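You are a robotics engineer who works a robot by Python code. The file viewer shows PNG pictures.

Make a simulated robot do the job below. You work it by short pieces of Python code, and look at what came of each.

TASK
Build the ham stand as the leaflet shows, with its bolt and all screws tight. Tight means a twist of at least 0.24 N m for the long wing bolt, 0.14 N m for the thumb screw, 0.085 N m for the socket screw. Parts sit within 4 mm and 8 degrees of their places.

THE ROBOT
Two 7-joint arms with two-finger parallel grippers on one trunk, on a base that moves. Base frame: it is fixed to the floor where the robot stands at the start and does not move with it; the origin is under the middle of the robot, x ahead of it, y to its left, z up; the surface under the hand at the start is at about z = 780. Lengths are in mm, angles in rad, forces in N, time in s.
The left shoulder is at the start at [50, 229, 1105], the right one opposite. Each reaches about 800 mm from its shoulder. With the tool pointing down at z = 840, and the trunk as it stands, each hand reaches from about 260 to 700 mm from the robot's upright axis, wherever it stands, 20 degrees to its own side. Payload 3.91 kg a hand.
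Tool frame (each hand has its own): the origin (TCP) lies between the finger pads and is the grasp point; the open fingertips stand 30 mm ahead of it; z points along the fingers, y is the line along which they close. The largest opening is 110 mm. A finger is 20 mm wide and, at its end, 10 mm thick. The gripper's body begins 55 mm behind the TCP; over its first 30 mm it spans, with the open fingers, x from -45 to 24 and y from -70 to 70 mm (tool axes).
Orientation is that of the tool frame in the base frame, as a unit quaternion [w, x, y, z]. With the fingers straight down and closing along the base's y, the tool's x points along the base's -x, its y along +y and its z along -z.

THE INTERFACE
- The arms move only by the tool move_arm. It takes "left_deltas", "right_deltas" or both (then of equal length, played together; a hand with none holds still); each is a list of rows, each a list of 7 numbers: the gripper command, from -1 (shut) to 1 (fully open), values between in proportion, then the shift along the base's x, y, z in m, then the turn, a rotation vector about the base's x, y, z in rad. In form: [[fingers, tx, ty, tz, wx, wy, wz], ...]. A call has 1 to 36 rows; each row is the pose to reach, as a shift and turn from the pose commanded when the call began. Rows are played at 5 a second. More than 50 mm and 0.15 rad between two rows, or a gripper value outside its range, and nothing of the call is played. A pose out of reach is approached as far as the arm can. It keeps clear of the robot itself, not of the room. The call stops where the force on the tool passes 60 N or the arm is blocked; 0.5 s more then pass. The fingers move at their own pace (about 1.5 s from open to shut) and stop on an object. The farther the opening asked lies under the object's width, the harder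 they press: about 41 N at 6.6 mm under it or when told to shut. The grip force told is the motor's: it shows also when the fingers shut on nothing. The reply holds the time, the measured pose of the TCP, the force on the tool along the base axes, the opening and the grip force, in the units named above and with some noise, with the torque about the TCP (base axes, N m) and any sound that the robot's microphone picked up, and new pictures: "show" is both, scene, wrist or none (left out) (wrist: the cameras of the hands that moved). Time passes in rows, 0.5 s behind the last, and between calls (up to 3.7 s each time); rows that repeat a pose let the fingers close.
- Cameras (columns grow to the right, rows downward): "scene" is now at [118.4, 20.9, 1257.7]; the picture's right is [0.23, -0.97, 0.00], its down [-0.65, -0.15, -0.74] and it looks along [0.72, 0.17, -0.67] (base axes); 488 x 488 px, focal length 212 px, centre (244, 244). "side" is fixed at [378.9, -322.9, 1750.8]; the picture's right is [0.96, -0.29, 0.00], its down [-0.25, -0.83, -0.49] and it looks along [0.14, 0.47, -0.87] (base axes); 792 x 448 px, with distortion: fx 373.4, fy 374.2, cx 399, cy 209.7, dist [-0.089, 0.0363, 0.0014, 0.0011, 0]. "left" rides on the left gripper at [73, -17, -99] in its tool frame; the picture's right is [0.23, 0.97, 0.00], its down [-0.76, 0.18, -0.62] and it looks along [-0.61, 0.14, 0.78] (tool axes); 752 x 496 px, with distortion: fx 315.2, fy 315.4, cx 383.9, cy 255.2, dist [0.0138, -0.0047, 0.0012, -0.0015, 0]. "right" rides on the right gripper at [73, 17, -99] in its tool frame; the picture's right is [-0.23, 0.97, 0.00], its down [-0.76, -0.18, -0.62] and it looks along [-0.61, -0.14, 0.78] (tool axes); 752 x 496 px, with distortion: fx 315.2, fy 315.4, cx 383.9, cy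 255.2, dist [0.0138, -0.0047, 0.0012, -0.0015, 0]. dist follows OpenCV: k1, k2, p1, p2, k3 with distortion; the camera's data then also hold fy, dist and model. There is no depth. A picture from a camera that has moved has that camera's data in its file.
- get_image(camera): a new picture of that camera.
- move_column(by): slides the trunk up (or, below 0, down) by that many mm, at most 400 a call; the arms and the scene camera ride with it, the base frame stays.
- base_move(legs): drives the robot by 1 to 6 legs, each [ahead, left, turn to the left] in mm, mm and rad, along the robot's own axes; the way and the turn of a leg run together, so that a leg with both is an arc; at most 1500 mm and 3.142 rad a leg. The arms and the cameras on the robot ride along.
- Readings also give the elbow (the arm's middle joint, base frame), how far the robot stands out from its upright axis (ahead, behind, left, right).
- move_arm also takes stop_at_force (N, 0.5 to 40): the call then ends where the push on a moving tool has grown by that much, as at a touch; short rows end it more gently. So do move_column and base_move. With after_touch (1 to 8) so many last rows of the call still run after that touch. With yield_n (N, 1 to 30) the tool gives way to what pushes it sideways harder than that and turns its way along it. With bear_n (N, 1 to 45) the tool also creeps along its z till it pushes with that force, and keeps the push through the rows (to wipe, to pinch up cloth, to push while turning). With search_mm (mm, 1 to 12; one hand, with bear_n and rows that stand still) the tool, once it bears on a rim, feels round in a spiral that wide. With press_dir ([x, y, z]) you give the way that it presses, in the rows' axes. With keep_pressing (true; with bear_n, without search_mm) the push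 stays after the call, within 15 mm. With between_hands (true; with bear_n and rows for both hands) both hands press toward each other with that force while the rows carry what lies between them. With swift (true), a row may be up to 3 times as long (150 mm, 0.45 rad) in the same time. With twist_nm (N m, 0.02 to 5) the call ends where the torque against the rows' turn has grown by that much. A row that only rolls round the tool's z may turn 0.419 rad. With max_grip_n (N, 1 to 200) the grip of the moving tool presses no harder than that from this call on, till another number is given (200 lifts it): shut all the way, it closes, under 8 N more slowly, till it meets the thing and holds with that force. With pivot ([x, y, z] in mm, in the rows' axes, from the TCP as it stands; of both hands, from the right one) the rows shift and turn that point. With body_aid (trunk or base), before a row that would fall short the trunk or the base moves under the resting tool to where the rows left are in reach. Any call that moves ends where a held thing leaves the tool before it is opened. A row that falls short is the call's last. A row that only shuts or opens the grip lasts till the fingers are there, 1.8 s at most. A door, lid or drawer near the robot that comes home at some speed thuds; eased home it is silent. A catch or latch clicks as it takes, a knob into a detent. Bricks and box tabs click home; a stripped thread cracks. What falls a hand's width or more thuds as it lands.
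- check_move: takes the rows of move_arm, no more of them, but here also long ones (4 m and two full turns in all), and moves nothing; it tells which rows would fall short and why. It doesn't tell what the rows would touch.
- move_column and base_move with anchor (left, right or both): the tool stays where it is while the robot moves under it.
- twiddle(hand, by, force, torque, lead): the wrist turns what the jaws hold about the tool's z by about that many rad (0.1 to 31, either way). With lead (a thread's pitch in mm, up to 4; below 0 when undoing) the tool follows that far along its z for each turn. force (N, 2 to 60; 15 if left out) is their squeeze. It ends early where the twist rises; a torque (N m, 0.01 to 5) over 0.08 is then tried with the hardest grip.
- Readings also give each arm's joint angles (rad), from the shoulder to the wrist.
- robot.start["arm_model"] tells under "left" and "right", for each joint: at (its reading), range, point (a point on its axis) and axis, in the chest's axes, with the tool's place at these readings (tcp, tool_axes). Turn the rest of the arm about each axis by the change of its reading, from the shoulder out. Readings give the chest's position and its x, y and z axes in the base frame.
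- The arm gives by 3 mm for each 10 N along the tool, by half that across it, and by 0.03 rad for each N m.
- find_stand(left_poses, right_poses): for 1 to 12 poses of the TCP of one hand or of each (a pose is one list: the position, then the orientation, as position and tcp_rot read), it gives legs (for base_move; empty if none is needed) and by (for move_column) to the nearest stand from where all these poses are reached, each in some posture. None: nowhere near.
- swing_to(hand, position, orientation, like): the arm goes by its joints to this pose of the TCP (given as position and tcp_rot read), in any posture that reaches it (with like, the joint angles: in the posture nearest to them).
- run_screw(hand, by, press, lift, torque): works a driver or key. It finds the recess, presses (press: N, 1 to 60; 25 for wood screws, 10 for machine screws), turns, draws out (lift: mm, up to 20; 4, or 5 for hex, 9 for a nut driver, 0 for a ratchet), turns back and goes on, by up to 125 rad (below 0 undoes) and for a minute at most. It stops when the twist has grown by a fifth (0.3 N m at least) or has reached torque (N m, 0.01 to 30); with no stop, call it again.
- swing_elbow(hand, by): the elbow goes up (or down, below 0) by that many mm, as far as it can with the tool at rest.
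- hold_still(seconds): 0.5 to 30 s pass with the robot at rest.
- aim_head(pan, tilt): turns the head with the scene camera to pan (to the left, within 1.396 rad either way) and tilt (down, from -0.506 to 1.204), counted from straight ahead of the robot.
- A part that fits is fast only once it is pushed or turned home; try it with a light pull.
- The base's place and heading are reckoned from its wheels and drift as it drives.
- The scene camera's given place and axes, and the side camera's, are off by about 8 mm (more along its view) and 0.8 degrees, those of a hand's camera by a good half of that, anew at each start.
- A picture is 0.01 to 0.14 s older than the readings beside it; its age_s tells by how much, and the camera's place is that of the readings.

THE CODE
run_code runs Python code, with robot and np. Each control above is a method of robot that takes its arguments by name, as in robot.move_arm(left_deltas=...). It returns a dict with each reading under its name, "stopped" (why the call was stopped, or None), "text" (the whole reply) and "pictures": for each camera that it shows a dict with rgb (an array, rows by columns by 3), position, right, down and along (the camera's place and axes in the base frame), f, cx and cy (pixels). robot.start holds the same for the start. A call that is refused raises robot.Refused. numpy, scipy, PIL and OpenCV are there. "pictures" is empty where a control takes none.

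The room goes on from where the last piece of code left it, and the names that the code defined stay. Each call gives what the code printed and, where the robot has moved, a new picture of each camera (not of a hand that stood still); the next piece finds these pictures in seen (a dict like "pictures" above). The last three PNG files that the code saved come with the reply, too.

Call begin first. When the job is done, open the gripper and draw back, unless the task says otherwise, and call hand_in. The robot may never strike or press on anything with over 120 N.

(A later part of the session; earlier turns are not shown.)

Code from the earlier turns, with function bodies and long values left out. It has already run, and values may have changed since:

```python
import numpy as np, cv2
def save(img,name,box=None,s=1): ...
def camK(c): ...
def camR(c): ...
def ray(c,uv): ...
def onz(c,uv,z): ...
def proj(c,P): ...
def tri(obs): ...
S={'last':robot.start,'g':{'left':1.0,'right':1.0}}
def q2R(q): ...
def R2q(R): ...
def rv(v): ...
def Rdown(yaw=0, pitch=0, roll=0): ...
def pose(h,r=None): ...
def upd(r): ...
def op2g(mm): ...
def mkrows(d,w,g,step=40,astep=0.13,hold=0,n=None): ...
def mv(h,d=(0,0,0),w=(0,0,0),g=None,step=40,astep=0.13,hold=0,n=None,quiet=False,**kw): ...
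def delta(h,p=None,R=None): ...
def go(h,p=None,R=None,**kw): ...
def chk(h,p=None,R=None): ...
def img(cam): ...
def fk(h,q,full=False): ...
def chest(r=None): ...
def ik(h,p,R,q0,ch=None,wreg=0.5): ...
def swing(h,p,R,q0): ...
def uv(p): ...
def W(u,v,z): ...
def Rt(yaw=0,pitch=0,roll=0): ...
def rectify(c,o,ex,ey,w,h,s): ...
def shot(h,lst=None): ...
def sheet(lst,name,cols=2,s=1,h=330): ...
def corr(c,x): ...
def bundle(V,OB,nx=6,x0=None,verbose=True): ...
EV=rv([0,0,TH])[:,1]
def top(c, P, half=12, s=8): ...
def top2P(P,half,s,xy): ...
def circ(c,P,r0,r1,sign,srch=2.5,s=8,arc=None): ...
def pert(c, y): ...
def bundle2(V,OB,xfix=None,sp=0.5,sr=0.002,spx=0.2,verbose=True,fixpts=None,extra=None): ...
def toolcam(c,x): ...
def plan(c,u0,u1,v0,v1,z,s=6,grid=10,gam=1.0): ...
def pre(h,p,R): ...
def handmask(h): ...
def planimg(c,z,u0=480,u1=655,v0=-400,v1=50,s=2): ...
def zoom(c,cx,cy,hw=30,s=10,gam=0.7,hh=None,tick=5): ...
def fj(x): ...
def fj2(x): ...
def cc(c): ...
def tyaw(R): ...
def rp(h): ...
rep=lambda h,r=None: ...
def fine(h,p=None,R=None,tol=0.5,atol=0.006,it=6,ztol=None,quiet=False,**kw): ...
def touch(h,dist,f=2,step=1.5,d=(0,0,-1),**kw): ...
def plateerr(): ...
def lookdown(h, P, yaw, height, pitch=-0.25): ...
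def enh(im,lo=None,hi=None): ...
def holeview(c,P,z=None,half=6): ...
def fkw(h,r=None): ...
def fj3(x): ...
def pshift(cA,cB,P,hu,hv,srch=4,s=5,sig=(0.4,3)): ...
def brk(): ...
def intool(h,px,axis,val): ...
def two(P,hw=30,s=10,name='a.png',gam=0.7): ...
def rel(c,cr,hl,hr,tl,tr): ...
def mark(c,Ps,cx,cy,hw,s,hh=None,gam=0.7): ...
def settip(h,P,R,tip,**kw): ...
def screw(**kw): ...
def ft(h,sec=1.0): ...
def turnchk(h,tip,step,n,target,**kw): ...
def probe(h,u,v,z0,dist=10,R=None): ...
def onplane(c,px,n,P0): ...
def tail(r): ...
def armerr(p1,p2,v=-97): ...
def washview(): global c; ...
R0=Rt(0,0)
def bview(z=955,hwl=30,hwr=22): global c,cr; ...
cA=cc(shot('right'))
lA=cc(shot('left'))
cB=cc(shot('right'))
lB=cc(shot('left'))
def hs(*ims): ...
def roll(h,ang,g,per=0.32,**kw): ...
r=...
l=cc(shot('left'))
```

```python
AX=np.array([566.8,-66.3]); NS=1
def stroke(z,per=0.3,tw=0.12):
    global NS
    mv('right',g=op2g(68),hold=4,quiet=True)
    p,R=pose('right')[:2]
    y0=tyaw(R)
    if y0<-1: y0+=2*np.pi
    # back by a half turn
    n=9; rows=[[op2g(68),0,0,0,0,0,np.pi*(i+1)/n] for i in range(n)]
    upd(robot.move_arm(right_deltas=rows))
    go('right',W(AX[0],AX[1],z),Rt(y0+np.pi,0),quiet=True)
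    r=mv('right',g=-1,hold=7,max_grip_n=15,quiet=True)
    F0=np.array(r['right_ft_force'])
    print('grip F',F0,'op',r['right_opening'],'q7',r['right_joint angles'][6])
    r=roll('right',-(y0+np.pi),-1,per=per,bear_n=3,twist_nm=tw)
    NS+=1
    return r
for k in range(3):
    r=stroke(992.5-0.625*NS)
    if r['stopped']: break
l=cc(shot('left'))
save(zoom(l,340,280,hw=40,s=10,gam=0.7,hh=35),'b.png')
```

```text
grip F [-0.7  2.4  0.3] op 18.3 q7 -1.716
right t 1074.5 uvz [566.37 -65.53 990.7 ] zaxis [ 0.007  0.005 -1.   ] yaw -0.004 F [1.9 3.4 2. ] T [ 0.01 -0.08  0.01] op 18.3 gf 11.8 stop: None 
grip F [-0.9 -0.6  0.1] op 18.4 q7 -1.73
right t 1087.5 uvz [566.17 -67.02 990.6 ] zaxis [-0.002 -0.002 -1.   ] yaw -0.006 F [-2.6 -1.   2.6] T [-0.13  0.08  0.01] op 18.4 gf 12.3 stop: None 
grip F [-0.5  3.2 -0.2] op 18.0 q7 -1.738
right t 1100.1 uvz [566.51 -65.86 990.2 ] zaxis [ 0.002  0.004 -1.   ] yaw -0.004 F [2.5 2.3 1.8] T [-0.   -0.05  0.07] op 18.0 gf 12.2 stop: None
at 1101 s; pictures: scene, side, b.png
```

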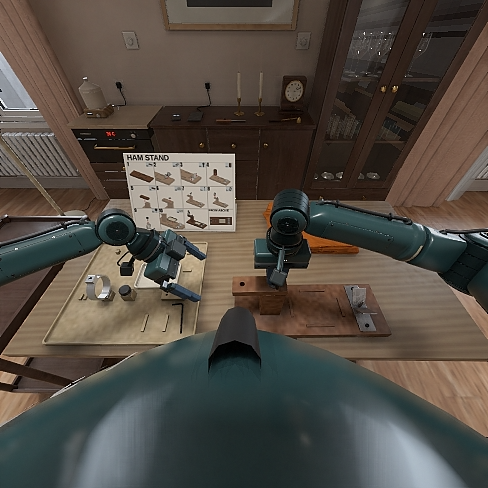

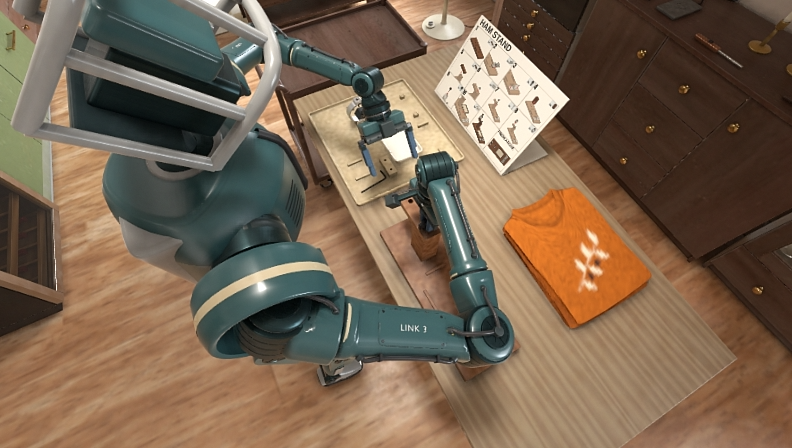

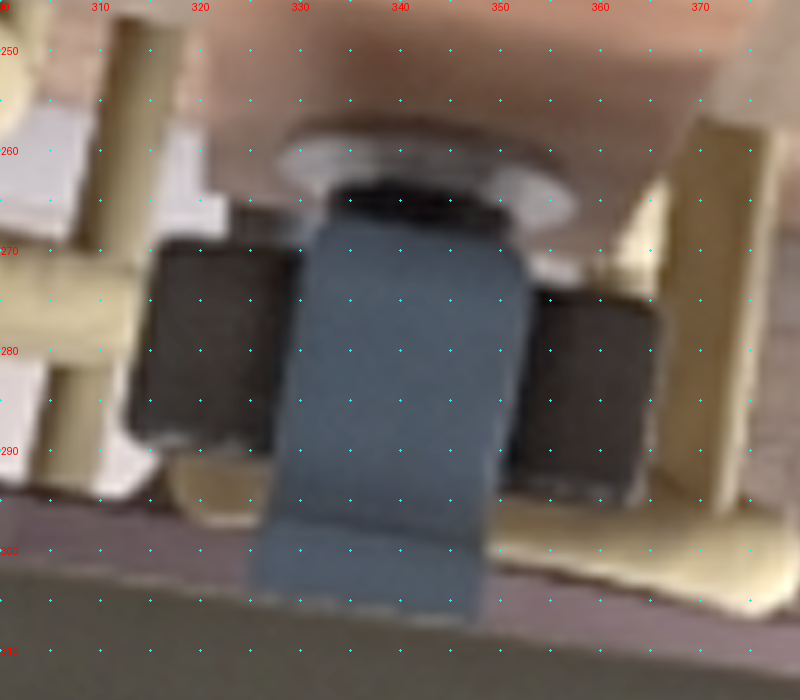

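```python
AX=np.array([566.7,-66.0])
for k in range(5):
    r=stroke(992.0-0.625*NS)
    if r['stopped']: break
print(NS,uv(np.array(r['right_elbow'])),r['right_joint angles'])
l=cc(shot('left'))
save(zoom(l,340,280,hw=40,s=10,gam=0.7,hh=35),'b.png')
```

```text
grip F [-0.3 -0.2 -0.1] op 17.9 q7 -1.731
right t 1113.8 uvz [568.27 -65.71 989.1 ] zaxis [ 0.008  0.003 -1.   ] yaw -0.006 F [5.6 0.2 3.5] T [ 0.04 -0.15  0.02] op 17.9 gf 12.3 stop: None 
grip F [-0.7  1.9  0.1] op 18.2 q7 -1.74
right t 1126.6 uvz [567.68 -67.12 988.2 ] zaxis [ 0.006  0.001 -1.   ] yaw -0.006 F [6.6 2.2 2.2] T [ 0.09 -0.14 -0.02] op 18.3 gf 12.3 stop: None 
grip F [ 0.8 -2.4  0.6] op 18.1 q7 -1.754
right t 1139.4 uvz [568.06 -65.77 986.9 ] zaxis [ 0.006 -0.001 -1.   ] yaw -0.004 F [ 2.2 -1.9  1.4] T [-0.14 -0.08 -0.01] op 18.4 gf 12.6 stop: None 
grip F [-0.1  0.  -0.2] op 17.8 q7 -1.759
right t 1151.9 uvz [566.12 -65.78 988.5 ] zaxis [ 0.001 -0.008 -1.   ] yaw -0.008 F [-0.3  1.2  3.7] T [ 0.02 -0.01  0.01] op 17.8 gf 12.2 stop: None 
grip F [-0.2 -0.2 -0.1] op 18.4 q7 -1.751
right t 1164.7 uvz [567.57 -66.18 985.7 ] zaxis [ 0.008 -0.001 -1.   ] yaw -0.016 F [4.5 0.8 3.5] T [ 0.02 -0.16  0.04] op 18.4 gf 12.7 stop: None 
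9 [ 461.657 -339.484 1111.9  ] [0.967, 0.478, -1.183, 1.929, 1.082, -1.813, 1.285]
at 1165 s; pictures: scene, right, side, b.png
```

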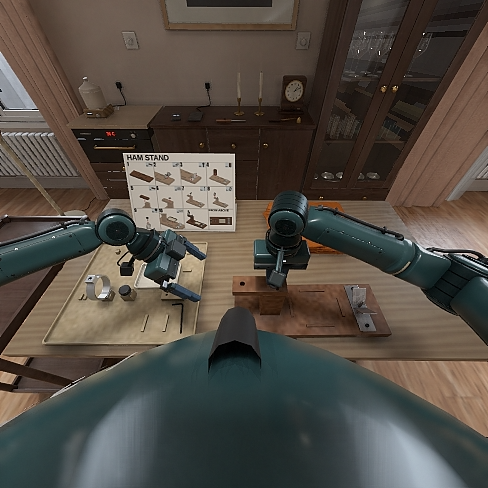

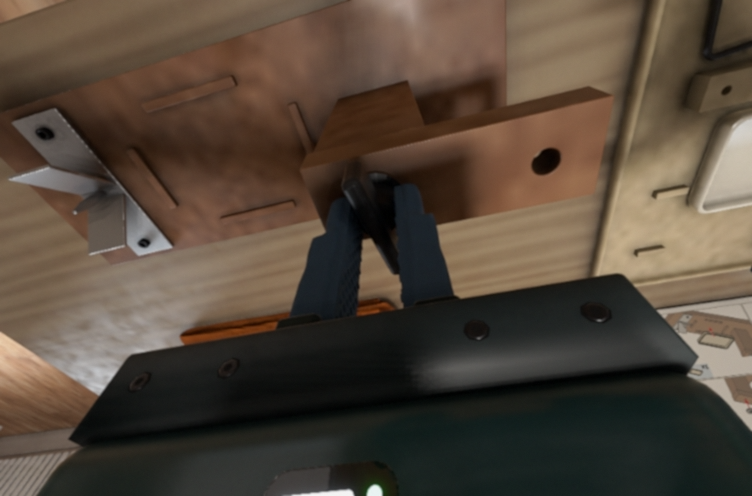

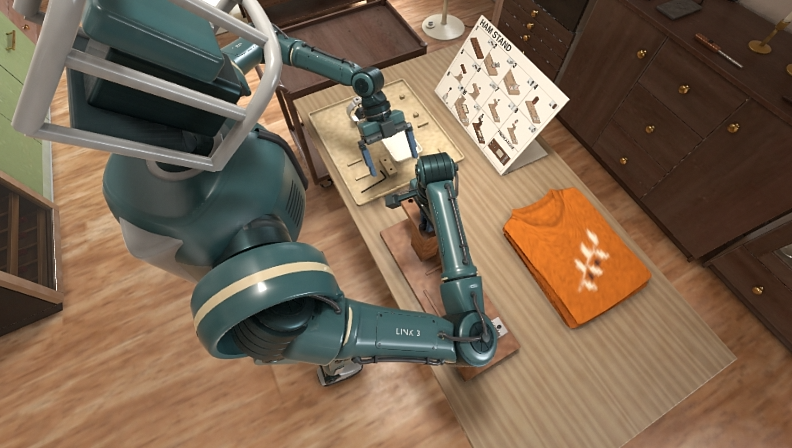

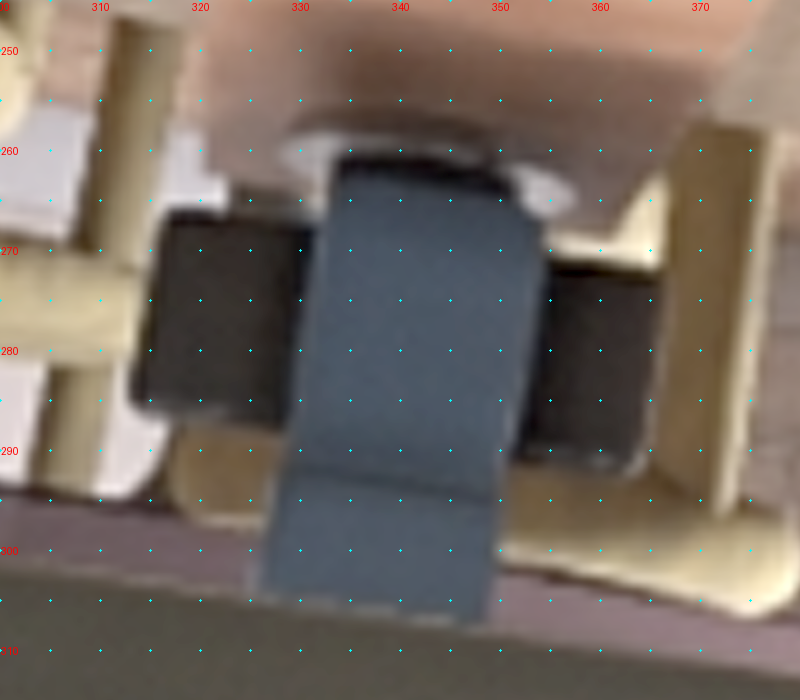

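```python
AX=np.array([567.2,-66.0])
for k in range(4):
    r=stroke(max(992.0-0.625*NS,984.5),per=0.15,tw=0.12)
    if r['stopped']: break
print(NS,uv(np.array(r['right_elbow'])),r['right_joint angles'])
print(ft('right',1.0))
l=cc(shot('left'))
save(zoom(l,340,275,hw=40,s=10,gam=0.7,hh=35),'b.png')
```

```text
grip F [0.1 0.  0.2] op 18.0 q7 -1.756
right t 1181.2 uvz [566.65 -65.17 986.9 ] zaxis [-0.004 -0.002 -1.   ] yaw 0.409 F [0.2 0.9 1. ] T [ 0.03 -0.03 -0.07] op 18.2 gf 12.2 stop: stopped in row 20 (right hand): the torque grew by the amount asked; the commanded pose is now the measured one 
10 [ 466.987 -341.381 1119.4  ] [0.995, 0.485, -1.216, 1.923, 1.112, -1.792, 0.871]
(array([0.08 , 0.647, 0.05 ]), array([ 0.017,  0.007, -0.025]))
at 1183 s; pictures: scene, right, side, b.png
```

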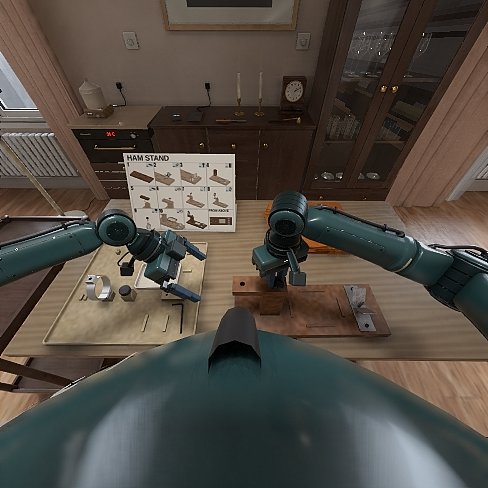

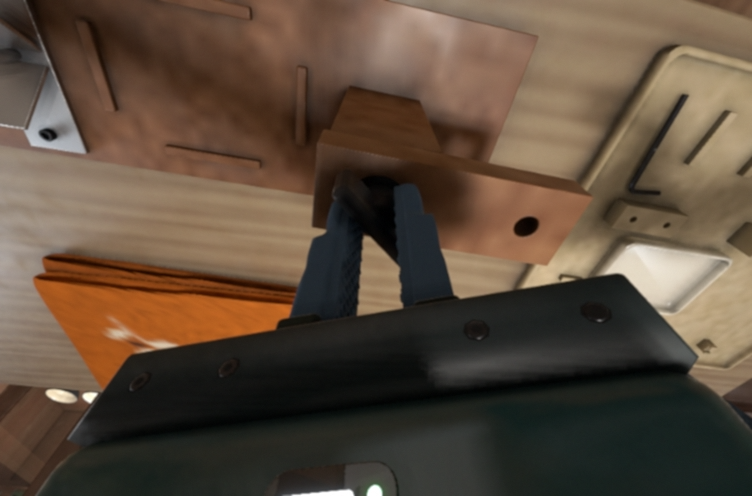

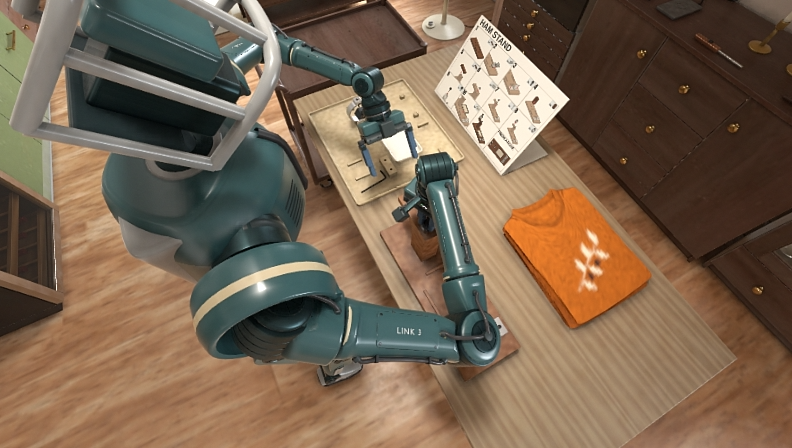

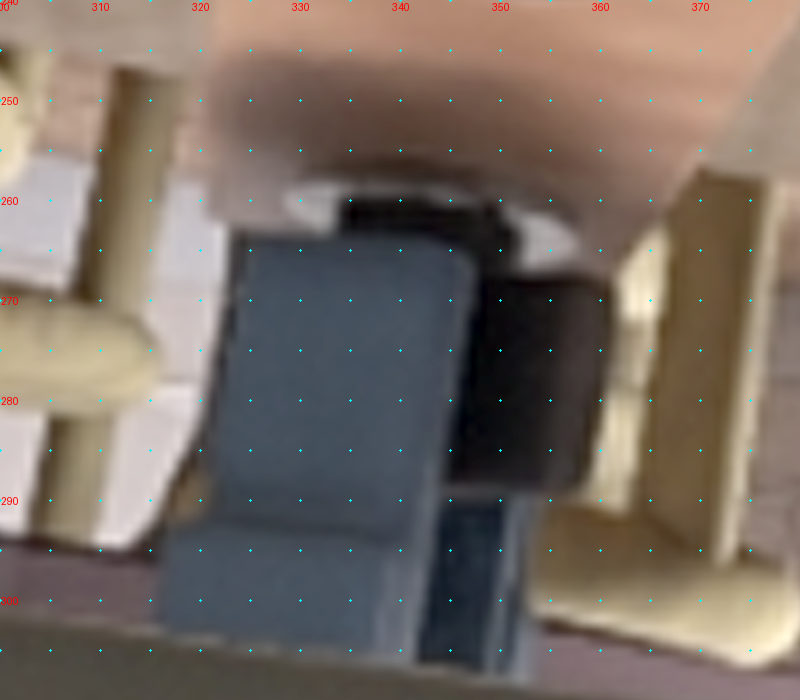

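```python
def tz(h,n=4):
    T=[]
    for i in range(n):
        r=robot.hold_still(seconds=0.5); upd(r); T.append(r[h+'_wrist_torque'][2])
    return np.mean(T),r
def tighten(h,step,n,target,g=-1):
    for i in range(n):
        r=robot.move_arm(**{h+'_deltas':[[g,0,0,0,0,0,-step/2],[g,0,0,0,0,0,-step]]}); upd(r)
        t0=r[h+'_wrist_torque'][2]
        T,r2=tz(h,3)
        p,R=pose(h)[:2]
        print('yaw %.3f Tz %.3f (first %.2f) F %s op %.1f'%(tyaw(R),T,t0,r2[h+'_ft_force'],r2[h+'_opening']), [l for l in (r['text']+r2['text']).split('\n') if 'sound' in l.lower() or 'crack' in l.lower()])
        if T>=target: break
r=mv('right',g=-1,hold=6,max_grip_n=200)
print(tz('right')[0])
tighten('right',0.06,10,0.33)
```

```text
right t 1184.2 uvz [566.65 -65.17 986.9 ] zaxis [-0.004 -0.002 -1.   ] yaw 0.416 F [0.6 0.7 0.3] T [0.   0.02 0.02] op 17.5 gf 39.4 stop: None 
0.0225
yaw 0.355 Tz 0.053 (first 0.18) F [0.1, -0.1, 0.1] op 17.5 []
yaw 0.293 Tz 0.070 (first 0.16) F [-2.8, -1.2, 0.4] op 17.5 []
yaw 0.236 Tz 0.047 (first 0.15) F [-0.3, 1.1, -0.4] op 17.5 []
yaw 0.178 Tz 0.040 (first 0.18) F [0.0, 1.1, 0.1] op 17.5 []
yaw 0.113 Tz 0.050 (first 0.17) F [-0.4, -0.6, 1.5] op 17.5 []
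yaw 0.053 Tz 0.070 (first 0.20) F [0.1, -0.3, -0.9] op 17.4 []
yaw -0.008 Tz 0.033 (first 0.18) F [-0.2, 0.0, -0.7] op 17.4 []
yaw -0.066 Tz 0.087 (first 0.18) F [-0.7, 0.7, 0.3] op 17.4 []
yaw -0.128 Tz 0.063 (first 0.20) F [0.2, 0.4, -0.4] op 17.4 []
yaw -0.186 Tz 0.080 (first 0.20) F [0.2, -0.9, -0.2] op 17.4 []
at 1208 s; pictures: scene, right, side
```

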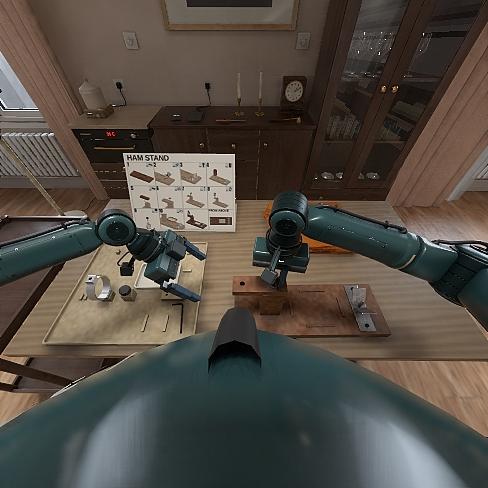

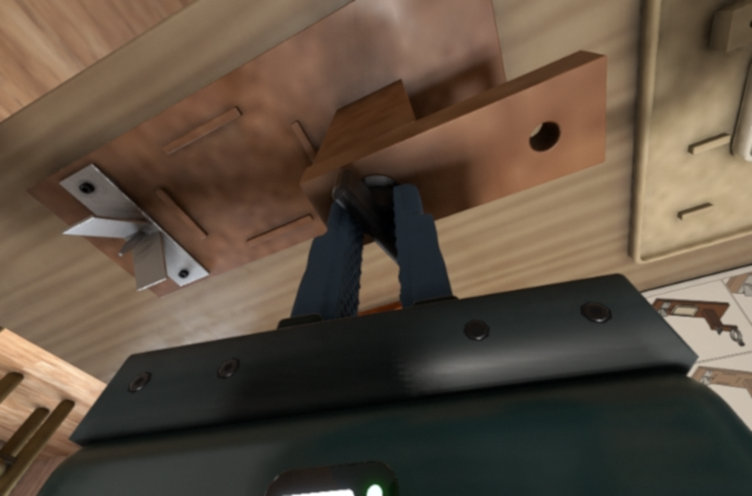

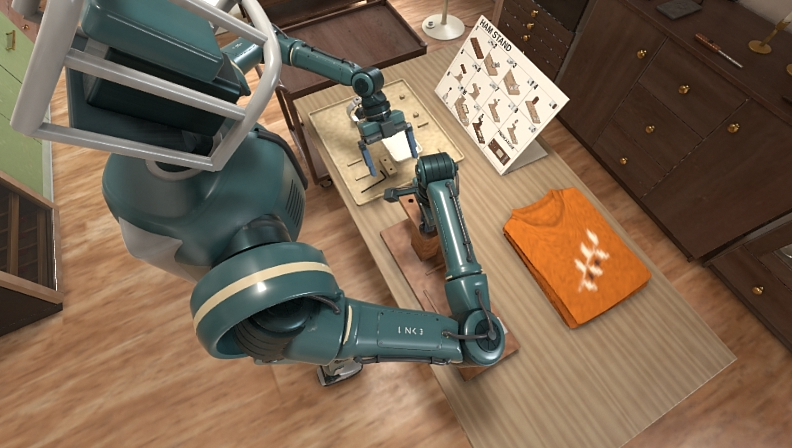

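```python
print(tz('right',2)[0])
r=roll('right',-1.2,-1,per=0.05,twist_nm=0.27)
print(r['right_joint angles'][6]); tail(r)
l=cc(shot('left'))
save(zoom(l,340,265,hw=45,s=10,gam=0.7,hh=40),'b.png')
```

```text
0.04
right t 1212.7 uvz [566.69 -64.98 986.8 ] zaxis [-0.001  0.003 -1.   ] yaw -0.770 F [ 0.5 -0.6  0. ] T [-0.02  0.04 -0.18] op 17.4 gf 39.4 stop: stopped in row 13 (right hand): the torque grew by the amount asked; the commanded pose is now the measured one 
2.061
head pan, tilt: [-0.002, 0.85]
stopped in row 13 (right hand): the torque grew by the amount asked; the commanded pose is now the measured one
at 1213 s; pictures: scene, right, side, b.png
```

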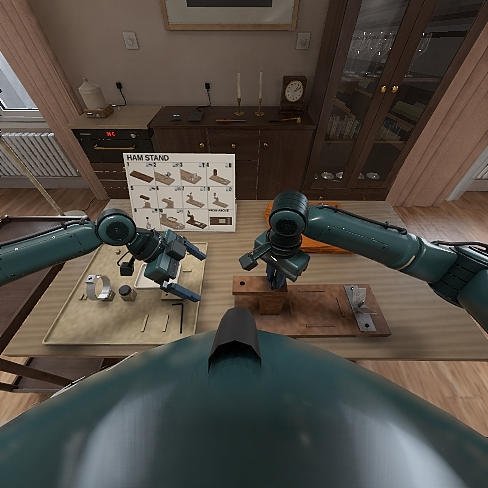

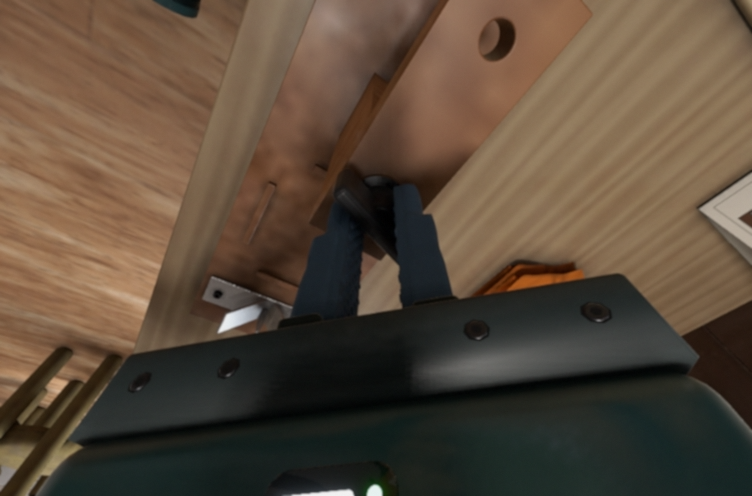

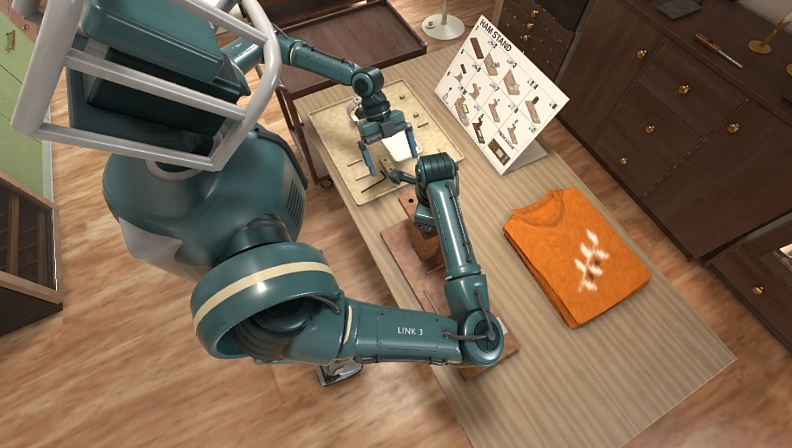

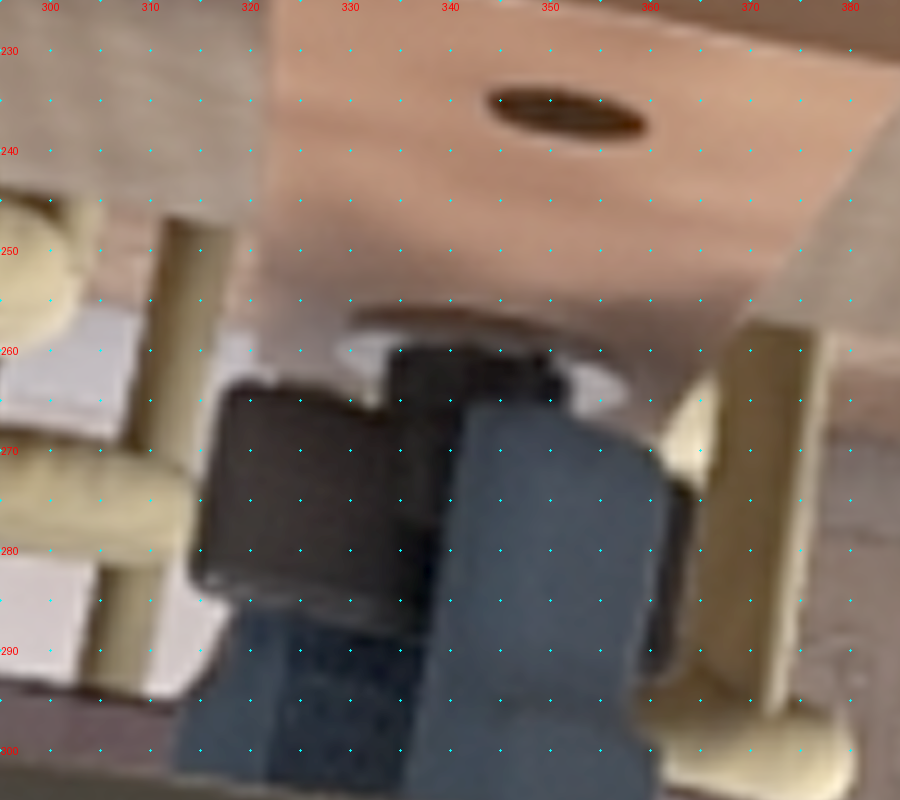

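```python
def tighten2(h,step,n,target,g=-1):
    out=[]
    for i in range(n):
        r=robot.move_arm(**{h+'_deltas':[[g,0,0,0,0,0,-step*(k+1)/3] for k in range(3)]}); upd(r)
        t0=r[h+'_wrist_torque'][2]
        p,R=pose(h)[:2]
        print('yaw %.3f Tz %.2f F %s op %.1f'%(tyaw(R),t0,r[h+'_ft_force'],r[h+'_opening']), [l for l in (r['text']).split('\n') if 'sound' in l.lower() or 'crack' in l.lower()])
        out.append(t0)
        if len(out)>=2 and np.mean(out[-2:])>=target: break
tighten2('right',0.06,10,0.35)
print(S['last']['right_joint angles'][6])
```

```text
yaw -0.807 Tz 0.31 F [-0.6, -2.2, 0.8] op 18.0 []
yaw -0.873 Tz 0.32 F [0.1, -0.4, -0.4] op 17.3 []
yaw -0.926 Tz 0.30 F [0.8, -1.0, -0.2] op 17.3 []
yaw -0.989 Tz 0.30 F [-0.2, -0.7, 2.2] op 17.3 []
yaw -1.047 Tz 0.31 F [0.2, 2.4, -0.3] op 17.7 []
yaw -1.107 Tz 0.34 F [-0.2, -0.6, 0.2] op 17.7 []
yaw -1.165 Tz 0.34 F [0.0, -0.1, -0.2] op 17.7 []
yaw -1.228 Tz 0.37 F [-0.4, -0.7, -0.5] op 17.7 []
2.496
at 1220 s; pictures: scene, right, side
```

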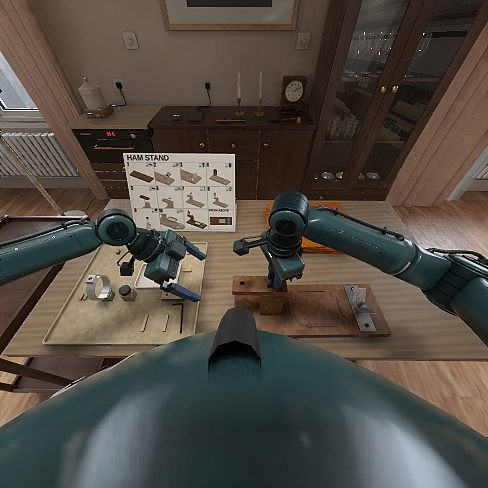

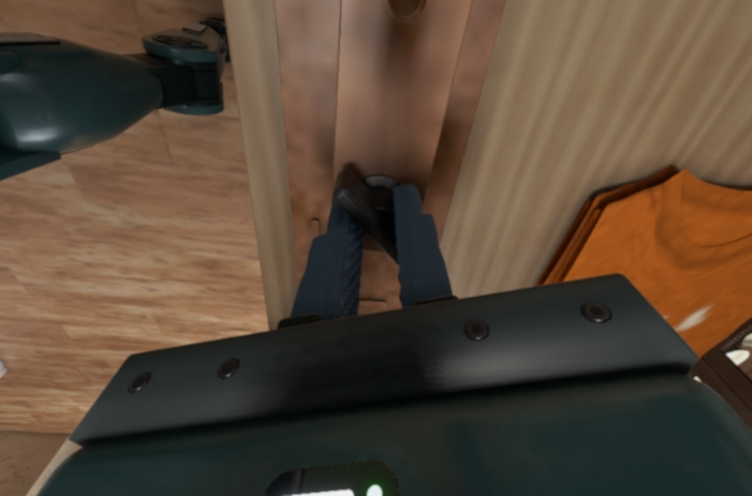

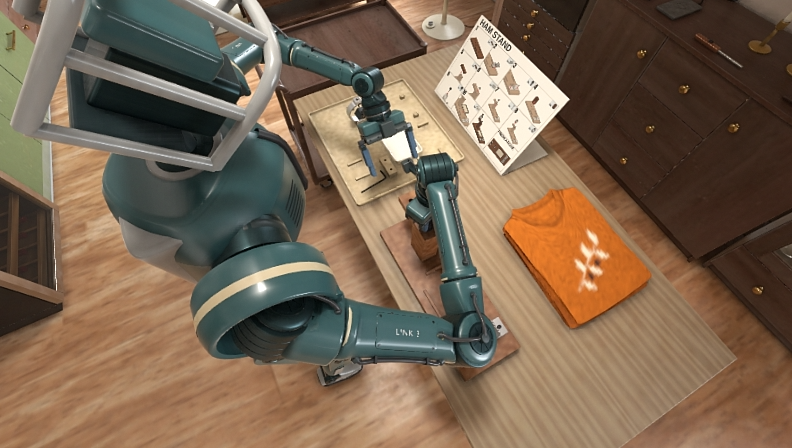

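```python
tighten2('right',0.06,5,0.39)
print(S['last']['right_joint angles'][6])
r=roll('right',0.03,-1,per=0.015)
r=mv('right',g=op2g(68),hold=6)
r=mv('right',d=(0,0,70))
l=cc(shot('left'))
save(zoom(l,340,255,hw=55,s=8,gam=0.7,hh=50),'b.png')
```

```text
yaw -1.289 Tz 0.33 F [0.4, 0.5, -0.5] op 17.7 []
yaw -1.343 Tz 0.37 F [0.9, 0.4, -0.1] op 17.7 []
yaw -1.405 Tz 0.39 F [-0.7, -0.4, 0.2] op 17.7 []
yaw -1.463 Tz 0.38 F [1.4, -0.4, 0.4] op 17.7 []
yaw -1.523 Tz 0.41 F [1.6, 0.6, 0.2] op 17.7 []
2.777
right t 1224.5 uvz [566.8 -64.9 986.7] zaxis [ 0.003  0.003 -1.   ] yaw -1.520 F [-0.5 -1.   0.9] T [ 0.03 -0.03 -0.22] op 17.7 gf 39.6 stop: None 
right t 1226.6 uvz [566.8 -64.9 986.7] zaxis [ 0.003  0.003 -1.   ] yaw -1.510 F [-0.7 -1.2  0. ] T [-0.01  0.02  0.  ] op 68.5 gf 0.2 stop: None 
right t 1227.5 uvz [ 566.49  -64.94 1055.6 ] zaxis [ 0.003  0.003 -1.   ] yaw -1.510 F [ 0.5 -0.6 -0.3] T [ 0.03  0.   -0.02] op 68.5 gf 0.1 stop: None
at 1228 s; pictures: scene, right, side, b.png
```

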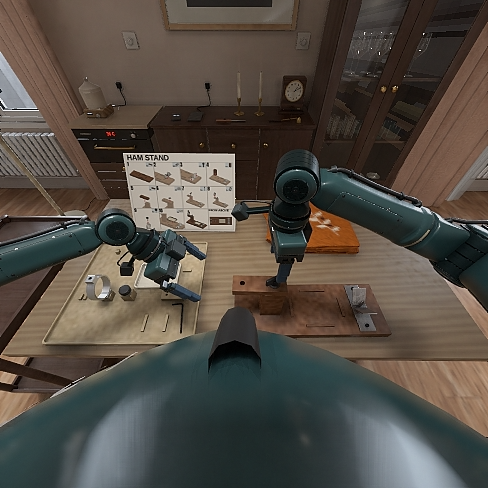

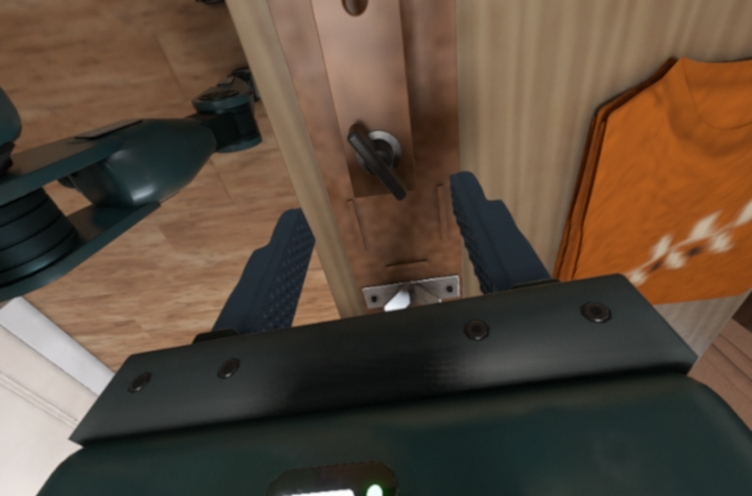

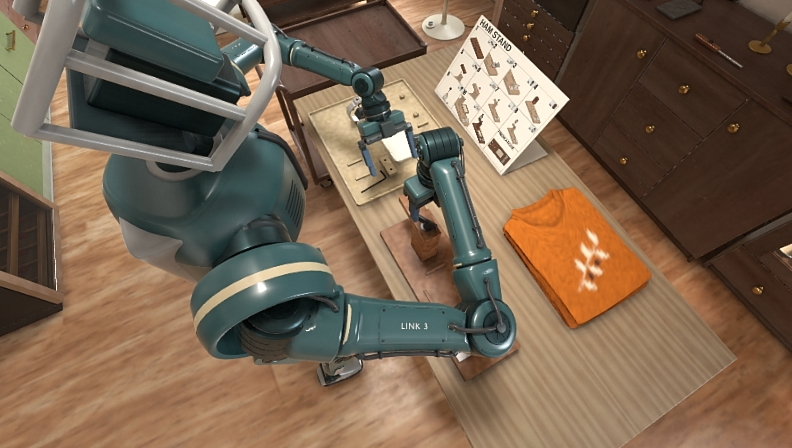

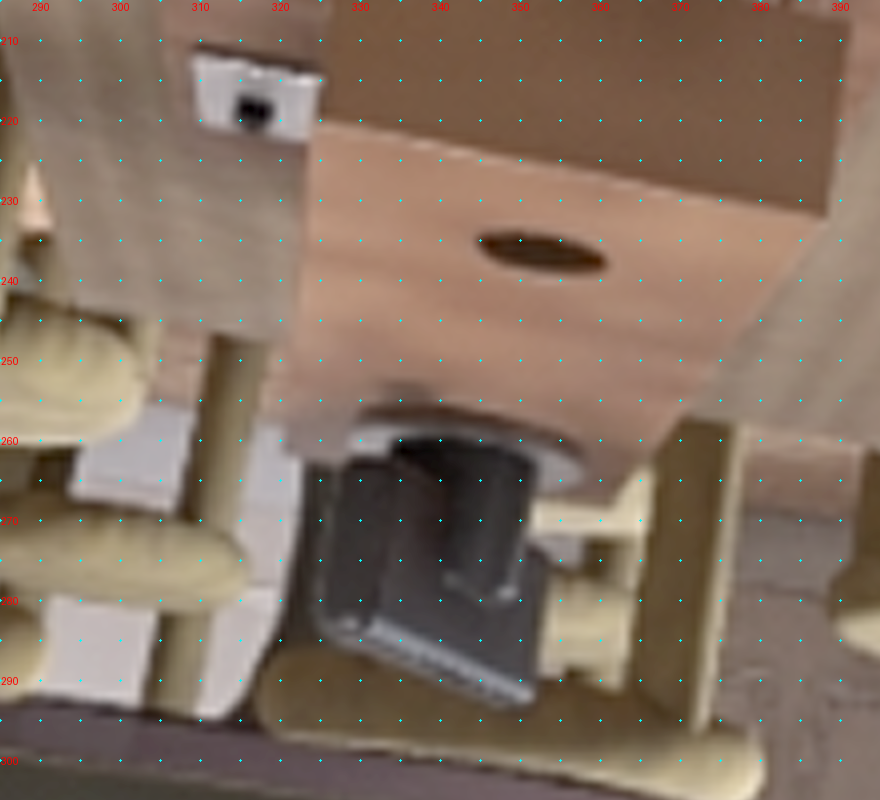

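```python
r=go('right',W(567,-120,1075),Rt(0,0),astep=0.14)
r=go('right',W(560,-200,1075),Rt(1.3,0.3),astep=0.14)
r=go('left',W(600,250,1030),Rt(-0.8,0.4),astep=0.12)
r=go('left',W(760,230,960),Rt(0,0.75),astep=0.12)
print(r['left_joint angles'],uv(np.array(r['left_elbow'])))
l=cc(shot('left'))
save(np.ascontiguousarray(l['rgb'][::-1,::-1]),'b.png',s=1.6)
```

```text
right t 1230.5 uvz [ 566.05 -121.48 1078.5 ] zaxis [ 0.     0.004 -1.   ] yaw 0.000 F [0.9 0.3 0.3] T [-0.03  0.02 -0.01] op 68.5 gf 0.0 stop: None 
right t 1232.9 uvz [ 561.35 -200.01 1073.2 ] zaxis [ 0.082  0.282 -0.956] yaw 1.300 F [-0.3  0.1 -0.3] T [-0.01 -0.03 -0.02] op 68.5 gf 0.2 stop: None 
left t 1234.8 uvz [ 600.28  250.23 1030.3 ] zaxis [ 0.274 -0.28  -0.92 ] yaw -0.802 F [-0.   0.3 -0.3] T [ 0.03 -0.03  0.02] op 110.1 gf 0.1 stop: None 
left t 1236.9 uvz [758.82 227.99 960.5 ] zaxis [ 0.677 -0.004 -0.736] yaw -0.002 F [-0.  -0.5 -0.2] T [ 0.03  0.01 -0.01] op 110.1 gf 0.0 stop: None 
[0.885, 0.764, -1.18, 1.705, 0.457, -1.077, 1.047] [ 421.807  443.949 1126.3  ]
at 1237 s; pictures: scene, right, left, side, b.png
```

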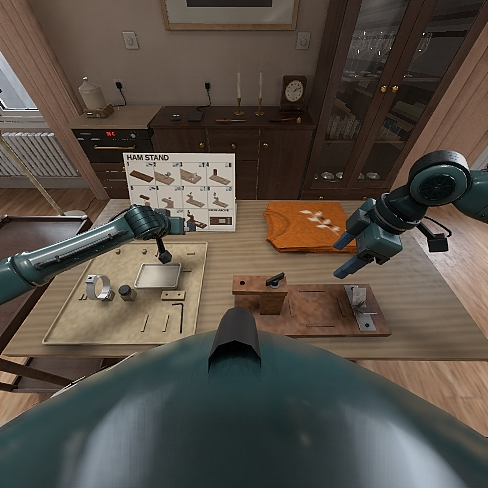

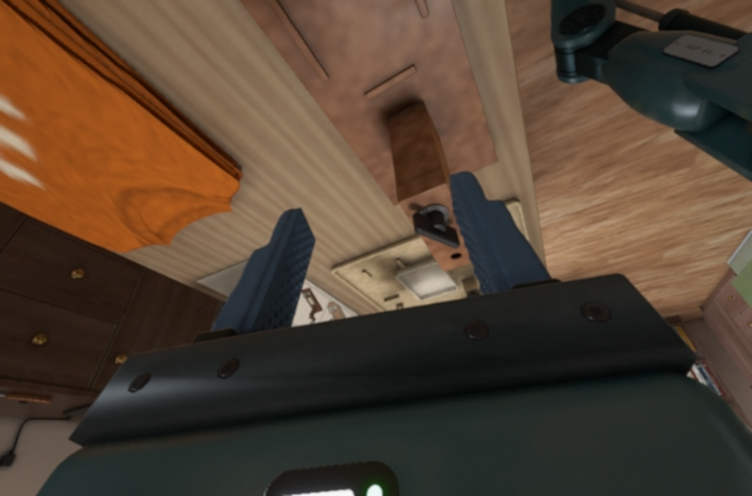

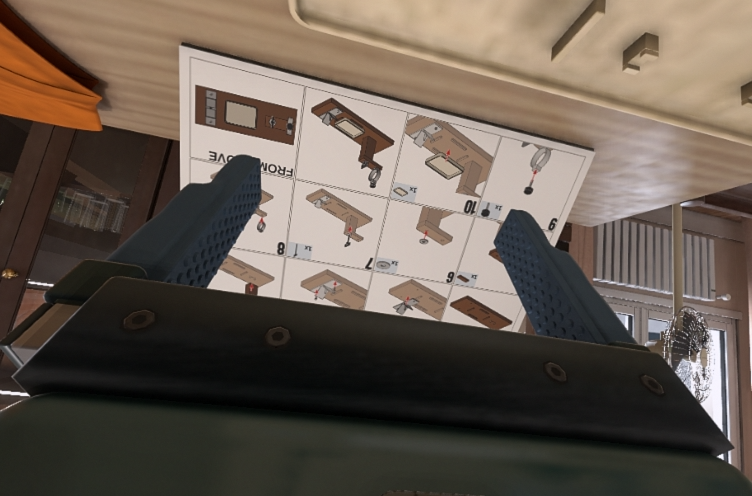

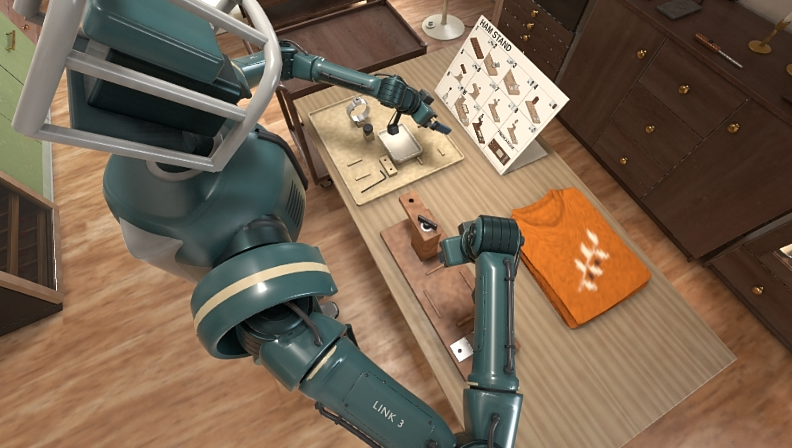

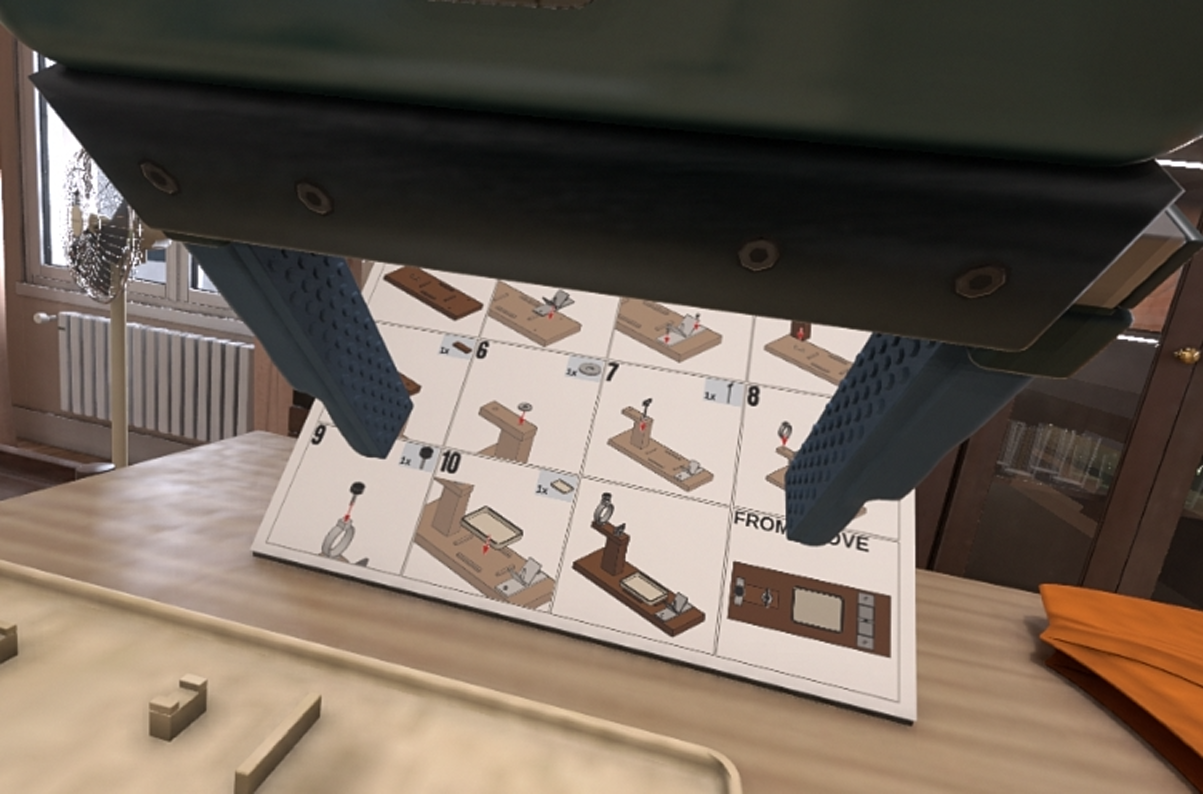

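```python
r=go('left',W(660,380,1010),Rt(0,0.2),astep=0.12)
r=go('left',W(590,444,965),Rt(0,0),astep=0.12)
l1=cc(shot('left'))
print(r['left_joint angles'])
r=go('left',W(617,480,965),Rt(-np.pi/2,0),astep=0.14)
l2=cc(shot('left'))
print(r['left_joint angles'])
P=W(617,444,860)
p1=proj(l1,P);p2=proj(l2,P)
save(zoom(l1,round(p1[0]),round(p1[1]),hw=75,s=6,gam=0.8),'a.png')
save(zoom(l2,round(p2[0]),round(p2[1]),hw=75,s=6,gam=0.8),'b.png')
```

```text
left t 1239.4 uvz [ 661.2   380.63 1008.7 ] zaxis [ 0.202  0.005 -0.979] yaw 0.010 F [ 0.3 -0.6  0.3] T [ 0.02 -0.    0.  ] op 110.1 gf 0.1 stop: None 
left t 1240.5 uvz [588.25 443.57 964.8 ] zaxis [ 0.002 -0.    -1.   ] yaw -0.004 F [0.6 0.3 0.5] T [-0.    0.04  0.  ] op 110.1 gf 0.1 stop: None 
[0.876, 1.333, -1.117, 1.744, 1.381, -1.375, 0.4]
left t 1243.7 uvz [618.13 479.76 966.2 ] zaxis [-0.003  0.003 -1.   ] yaw -1.571 F [-0.6  0.1  0.1] T [-0.01  0.01  0.03] op 110.1 gf 0.0 stop: None 
[0.96, 1.272, -1.155, 1.539, 1.401, -1.398, -1.312]
at 1244 s; pictures: scene, left, side, a.png, b.png
```

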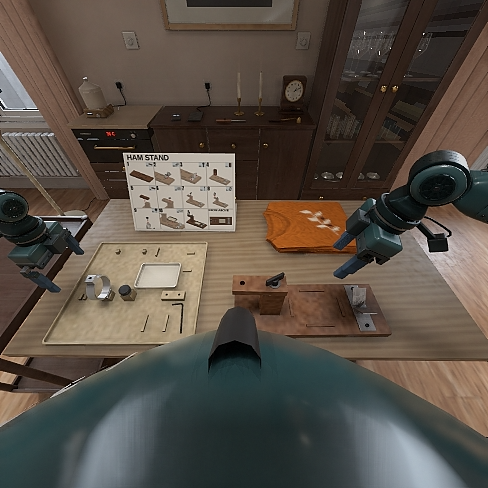

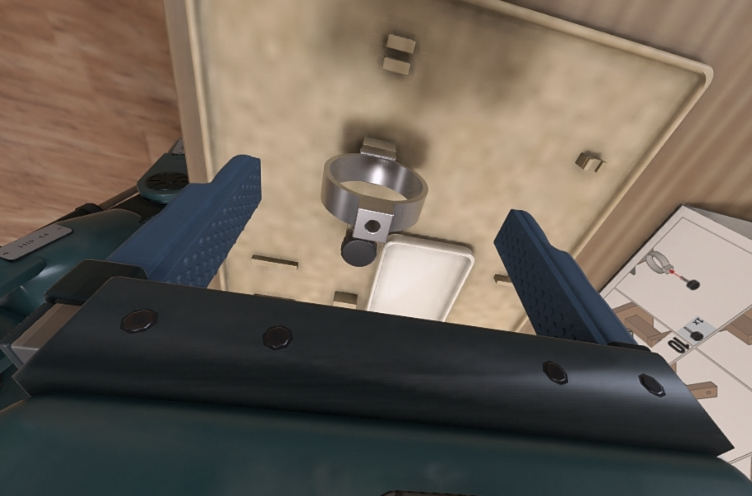

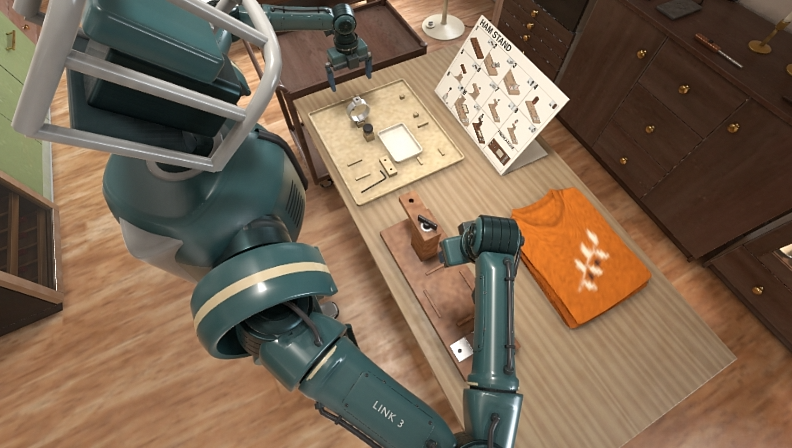

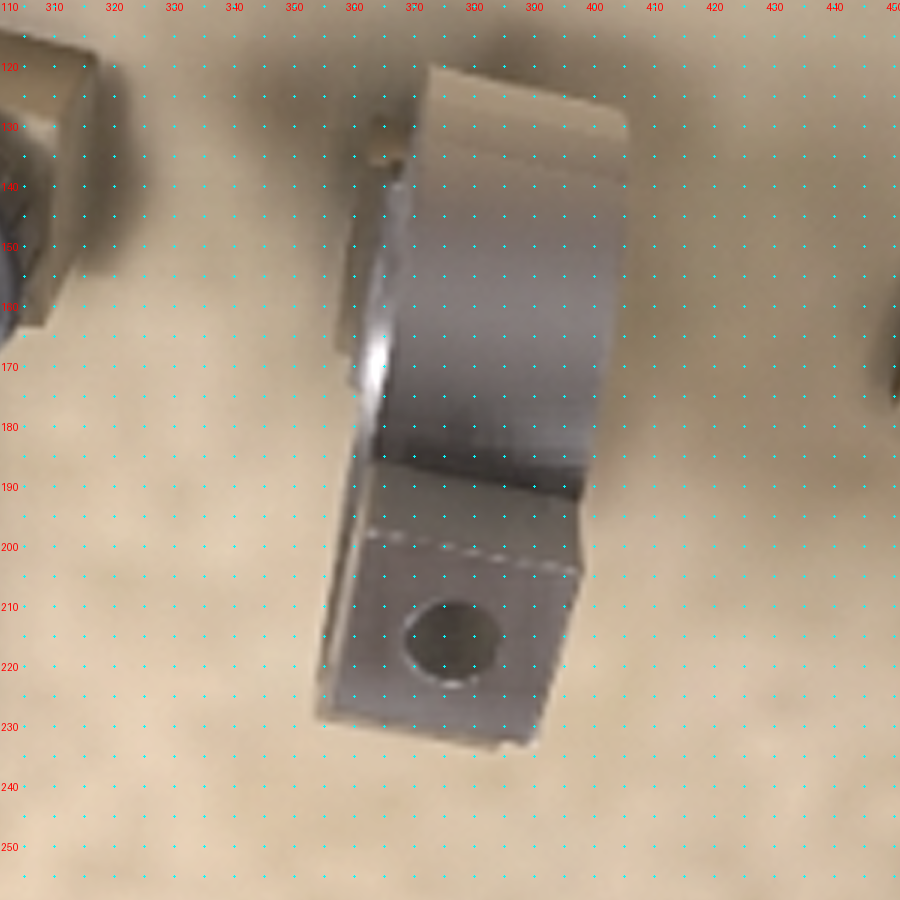

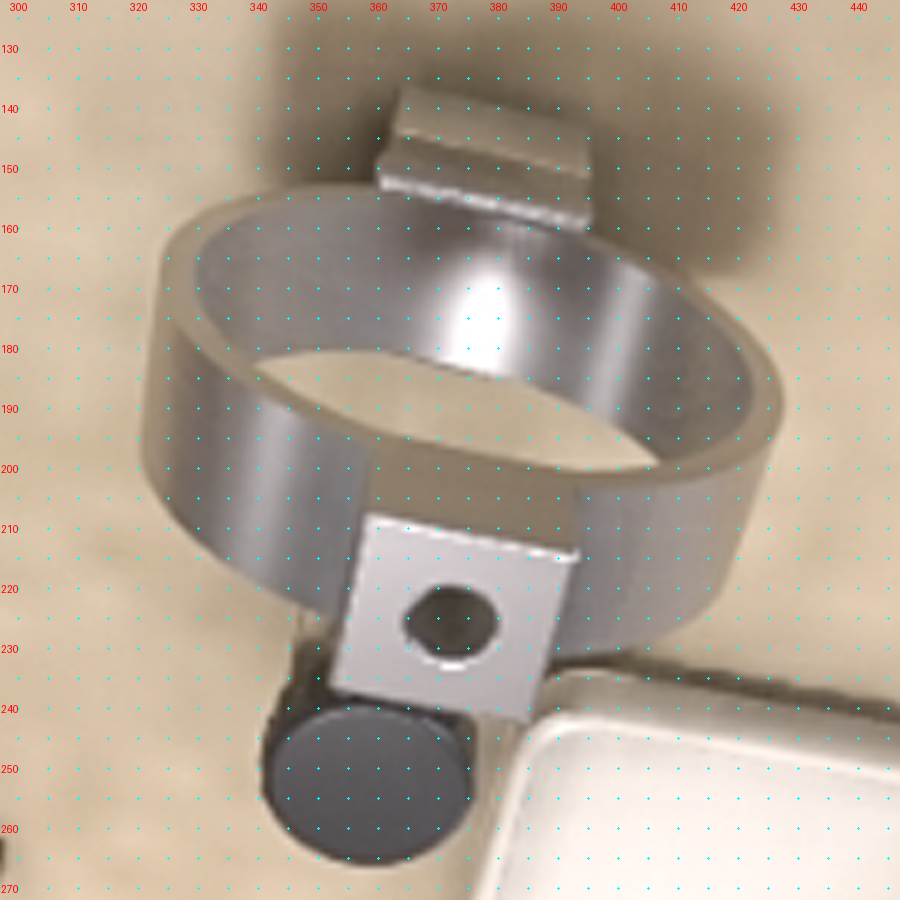

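```python
P,res=tri([(l1,(376.3,216)),(l2,(372,226))]);print(uv(P),res)
zt=P[2]
cs=[uv(onz(l2,p,zt)) for p in [(358,207.5),(393,214),(385,242),(352.3,236.3)]]
print(np.array(cs)); print('yaw',np.arctan2(cs[1][1]-cs[0][1],cs[1][0]-cs[0][0]))
cs=[uv(onz(l1,p,zt)) for p in [(362,197.5),(398,204),(390,232.5),(356,227)]]
print(np.array(cs))
vf=uv(P)[1]+10
for nm,p in [('ringL',(323.5,168)),('ringR',(427.5,190)),('blk base L',(358.5,196.5)),('ring bot',(377,156.5))]:
    print(nm,uv(onplane(l2,p,EV,W(0,vf,0))))
# ring side edges seen from l1
Pk,res=tri([(l1,(270,150)),(l2,(358,252.7))]);print('knob guess',uv(Pk),res)
save(l1['rgb'],'a.png')
```

```text
[617.708 445.367 900.221] [0.27, 0.27]
[[606.977 456.397 900.221]
 [628.034 456.591 900.221]
 [627.911 435.549 900.221]
 [606.958 435.395 900.221]]
yaw 0.009212250357554921
[[607.607 434.821 900.221]
 [607.374 455.989 900.221]
 [627.881 455.9   900.221]
 [628.264 434.625 900.221]]
ringL [580.188 455.367 854.159]
ringR [655.198 455.367 854.651]
blk base L [606.513 455.367 884.846]
ring bot [617.287 455.367 811.475]
knob guess [619.454 365.746 828.731] [2.36, 2.36]
at 1244 s; pictures: a.png
```

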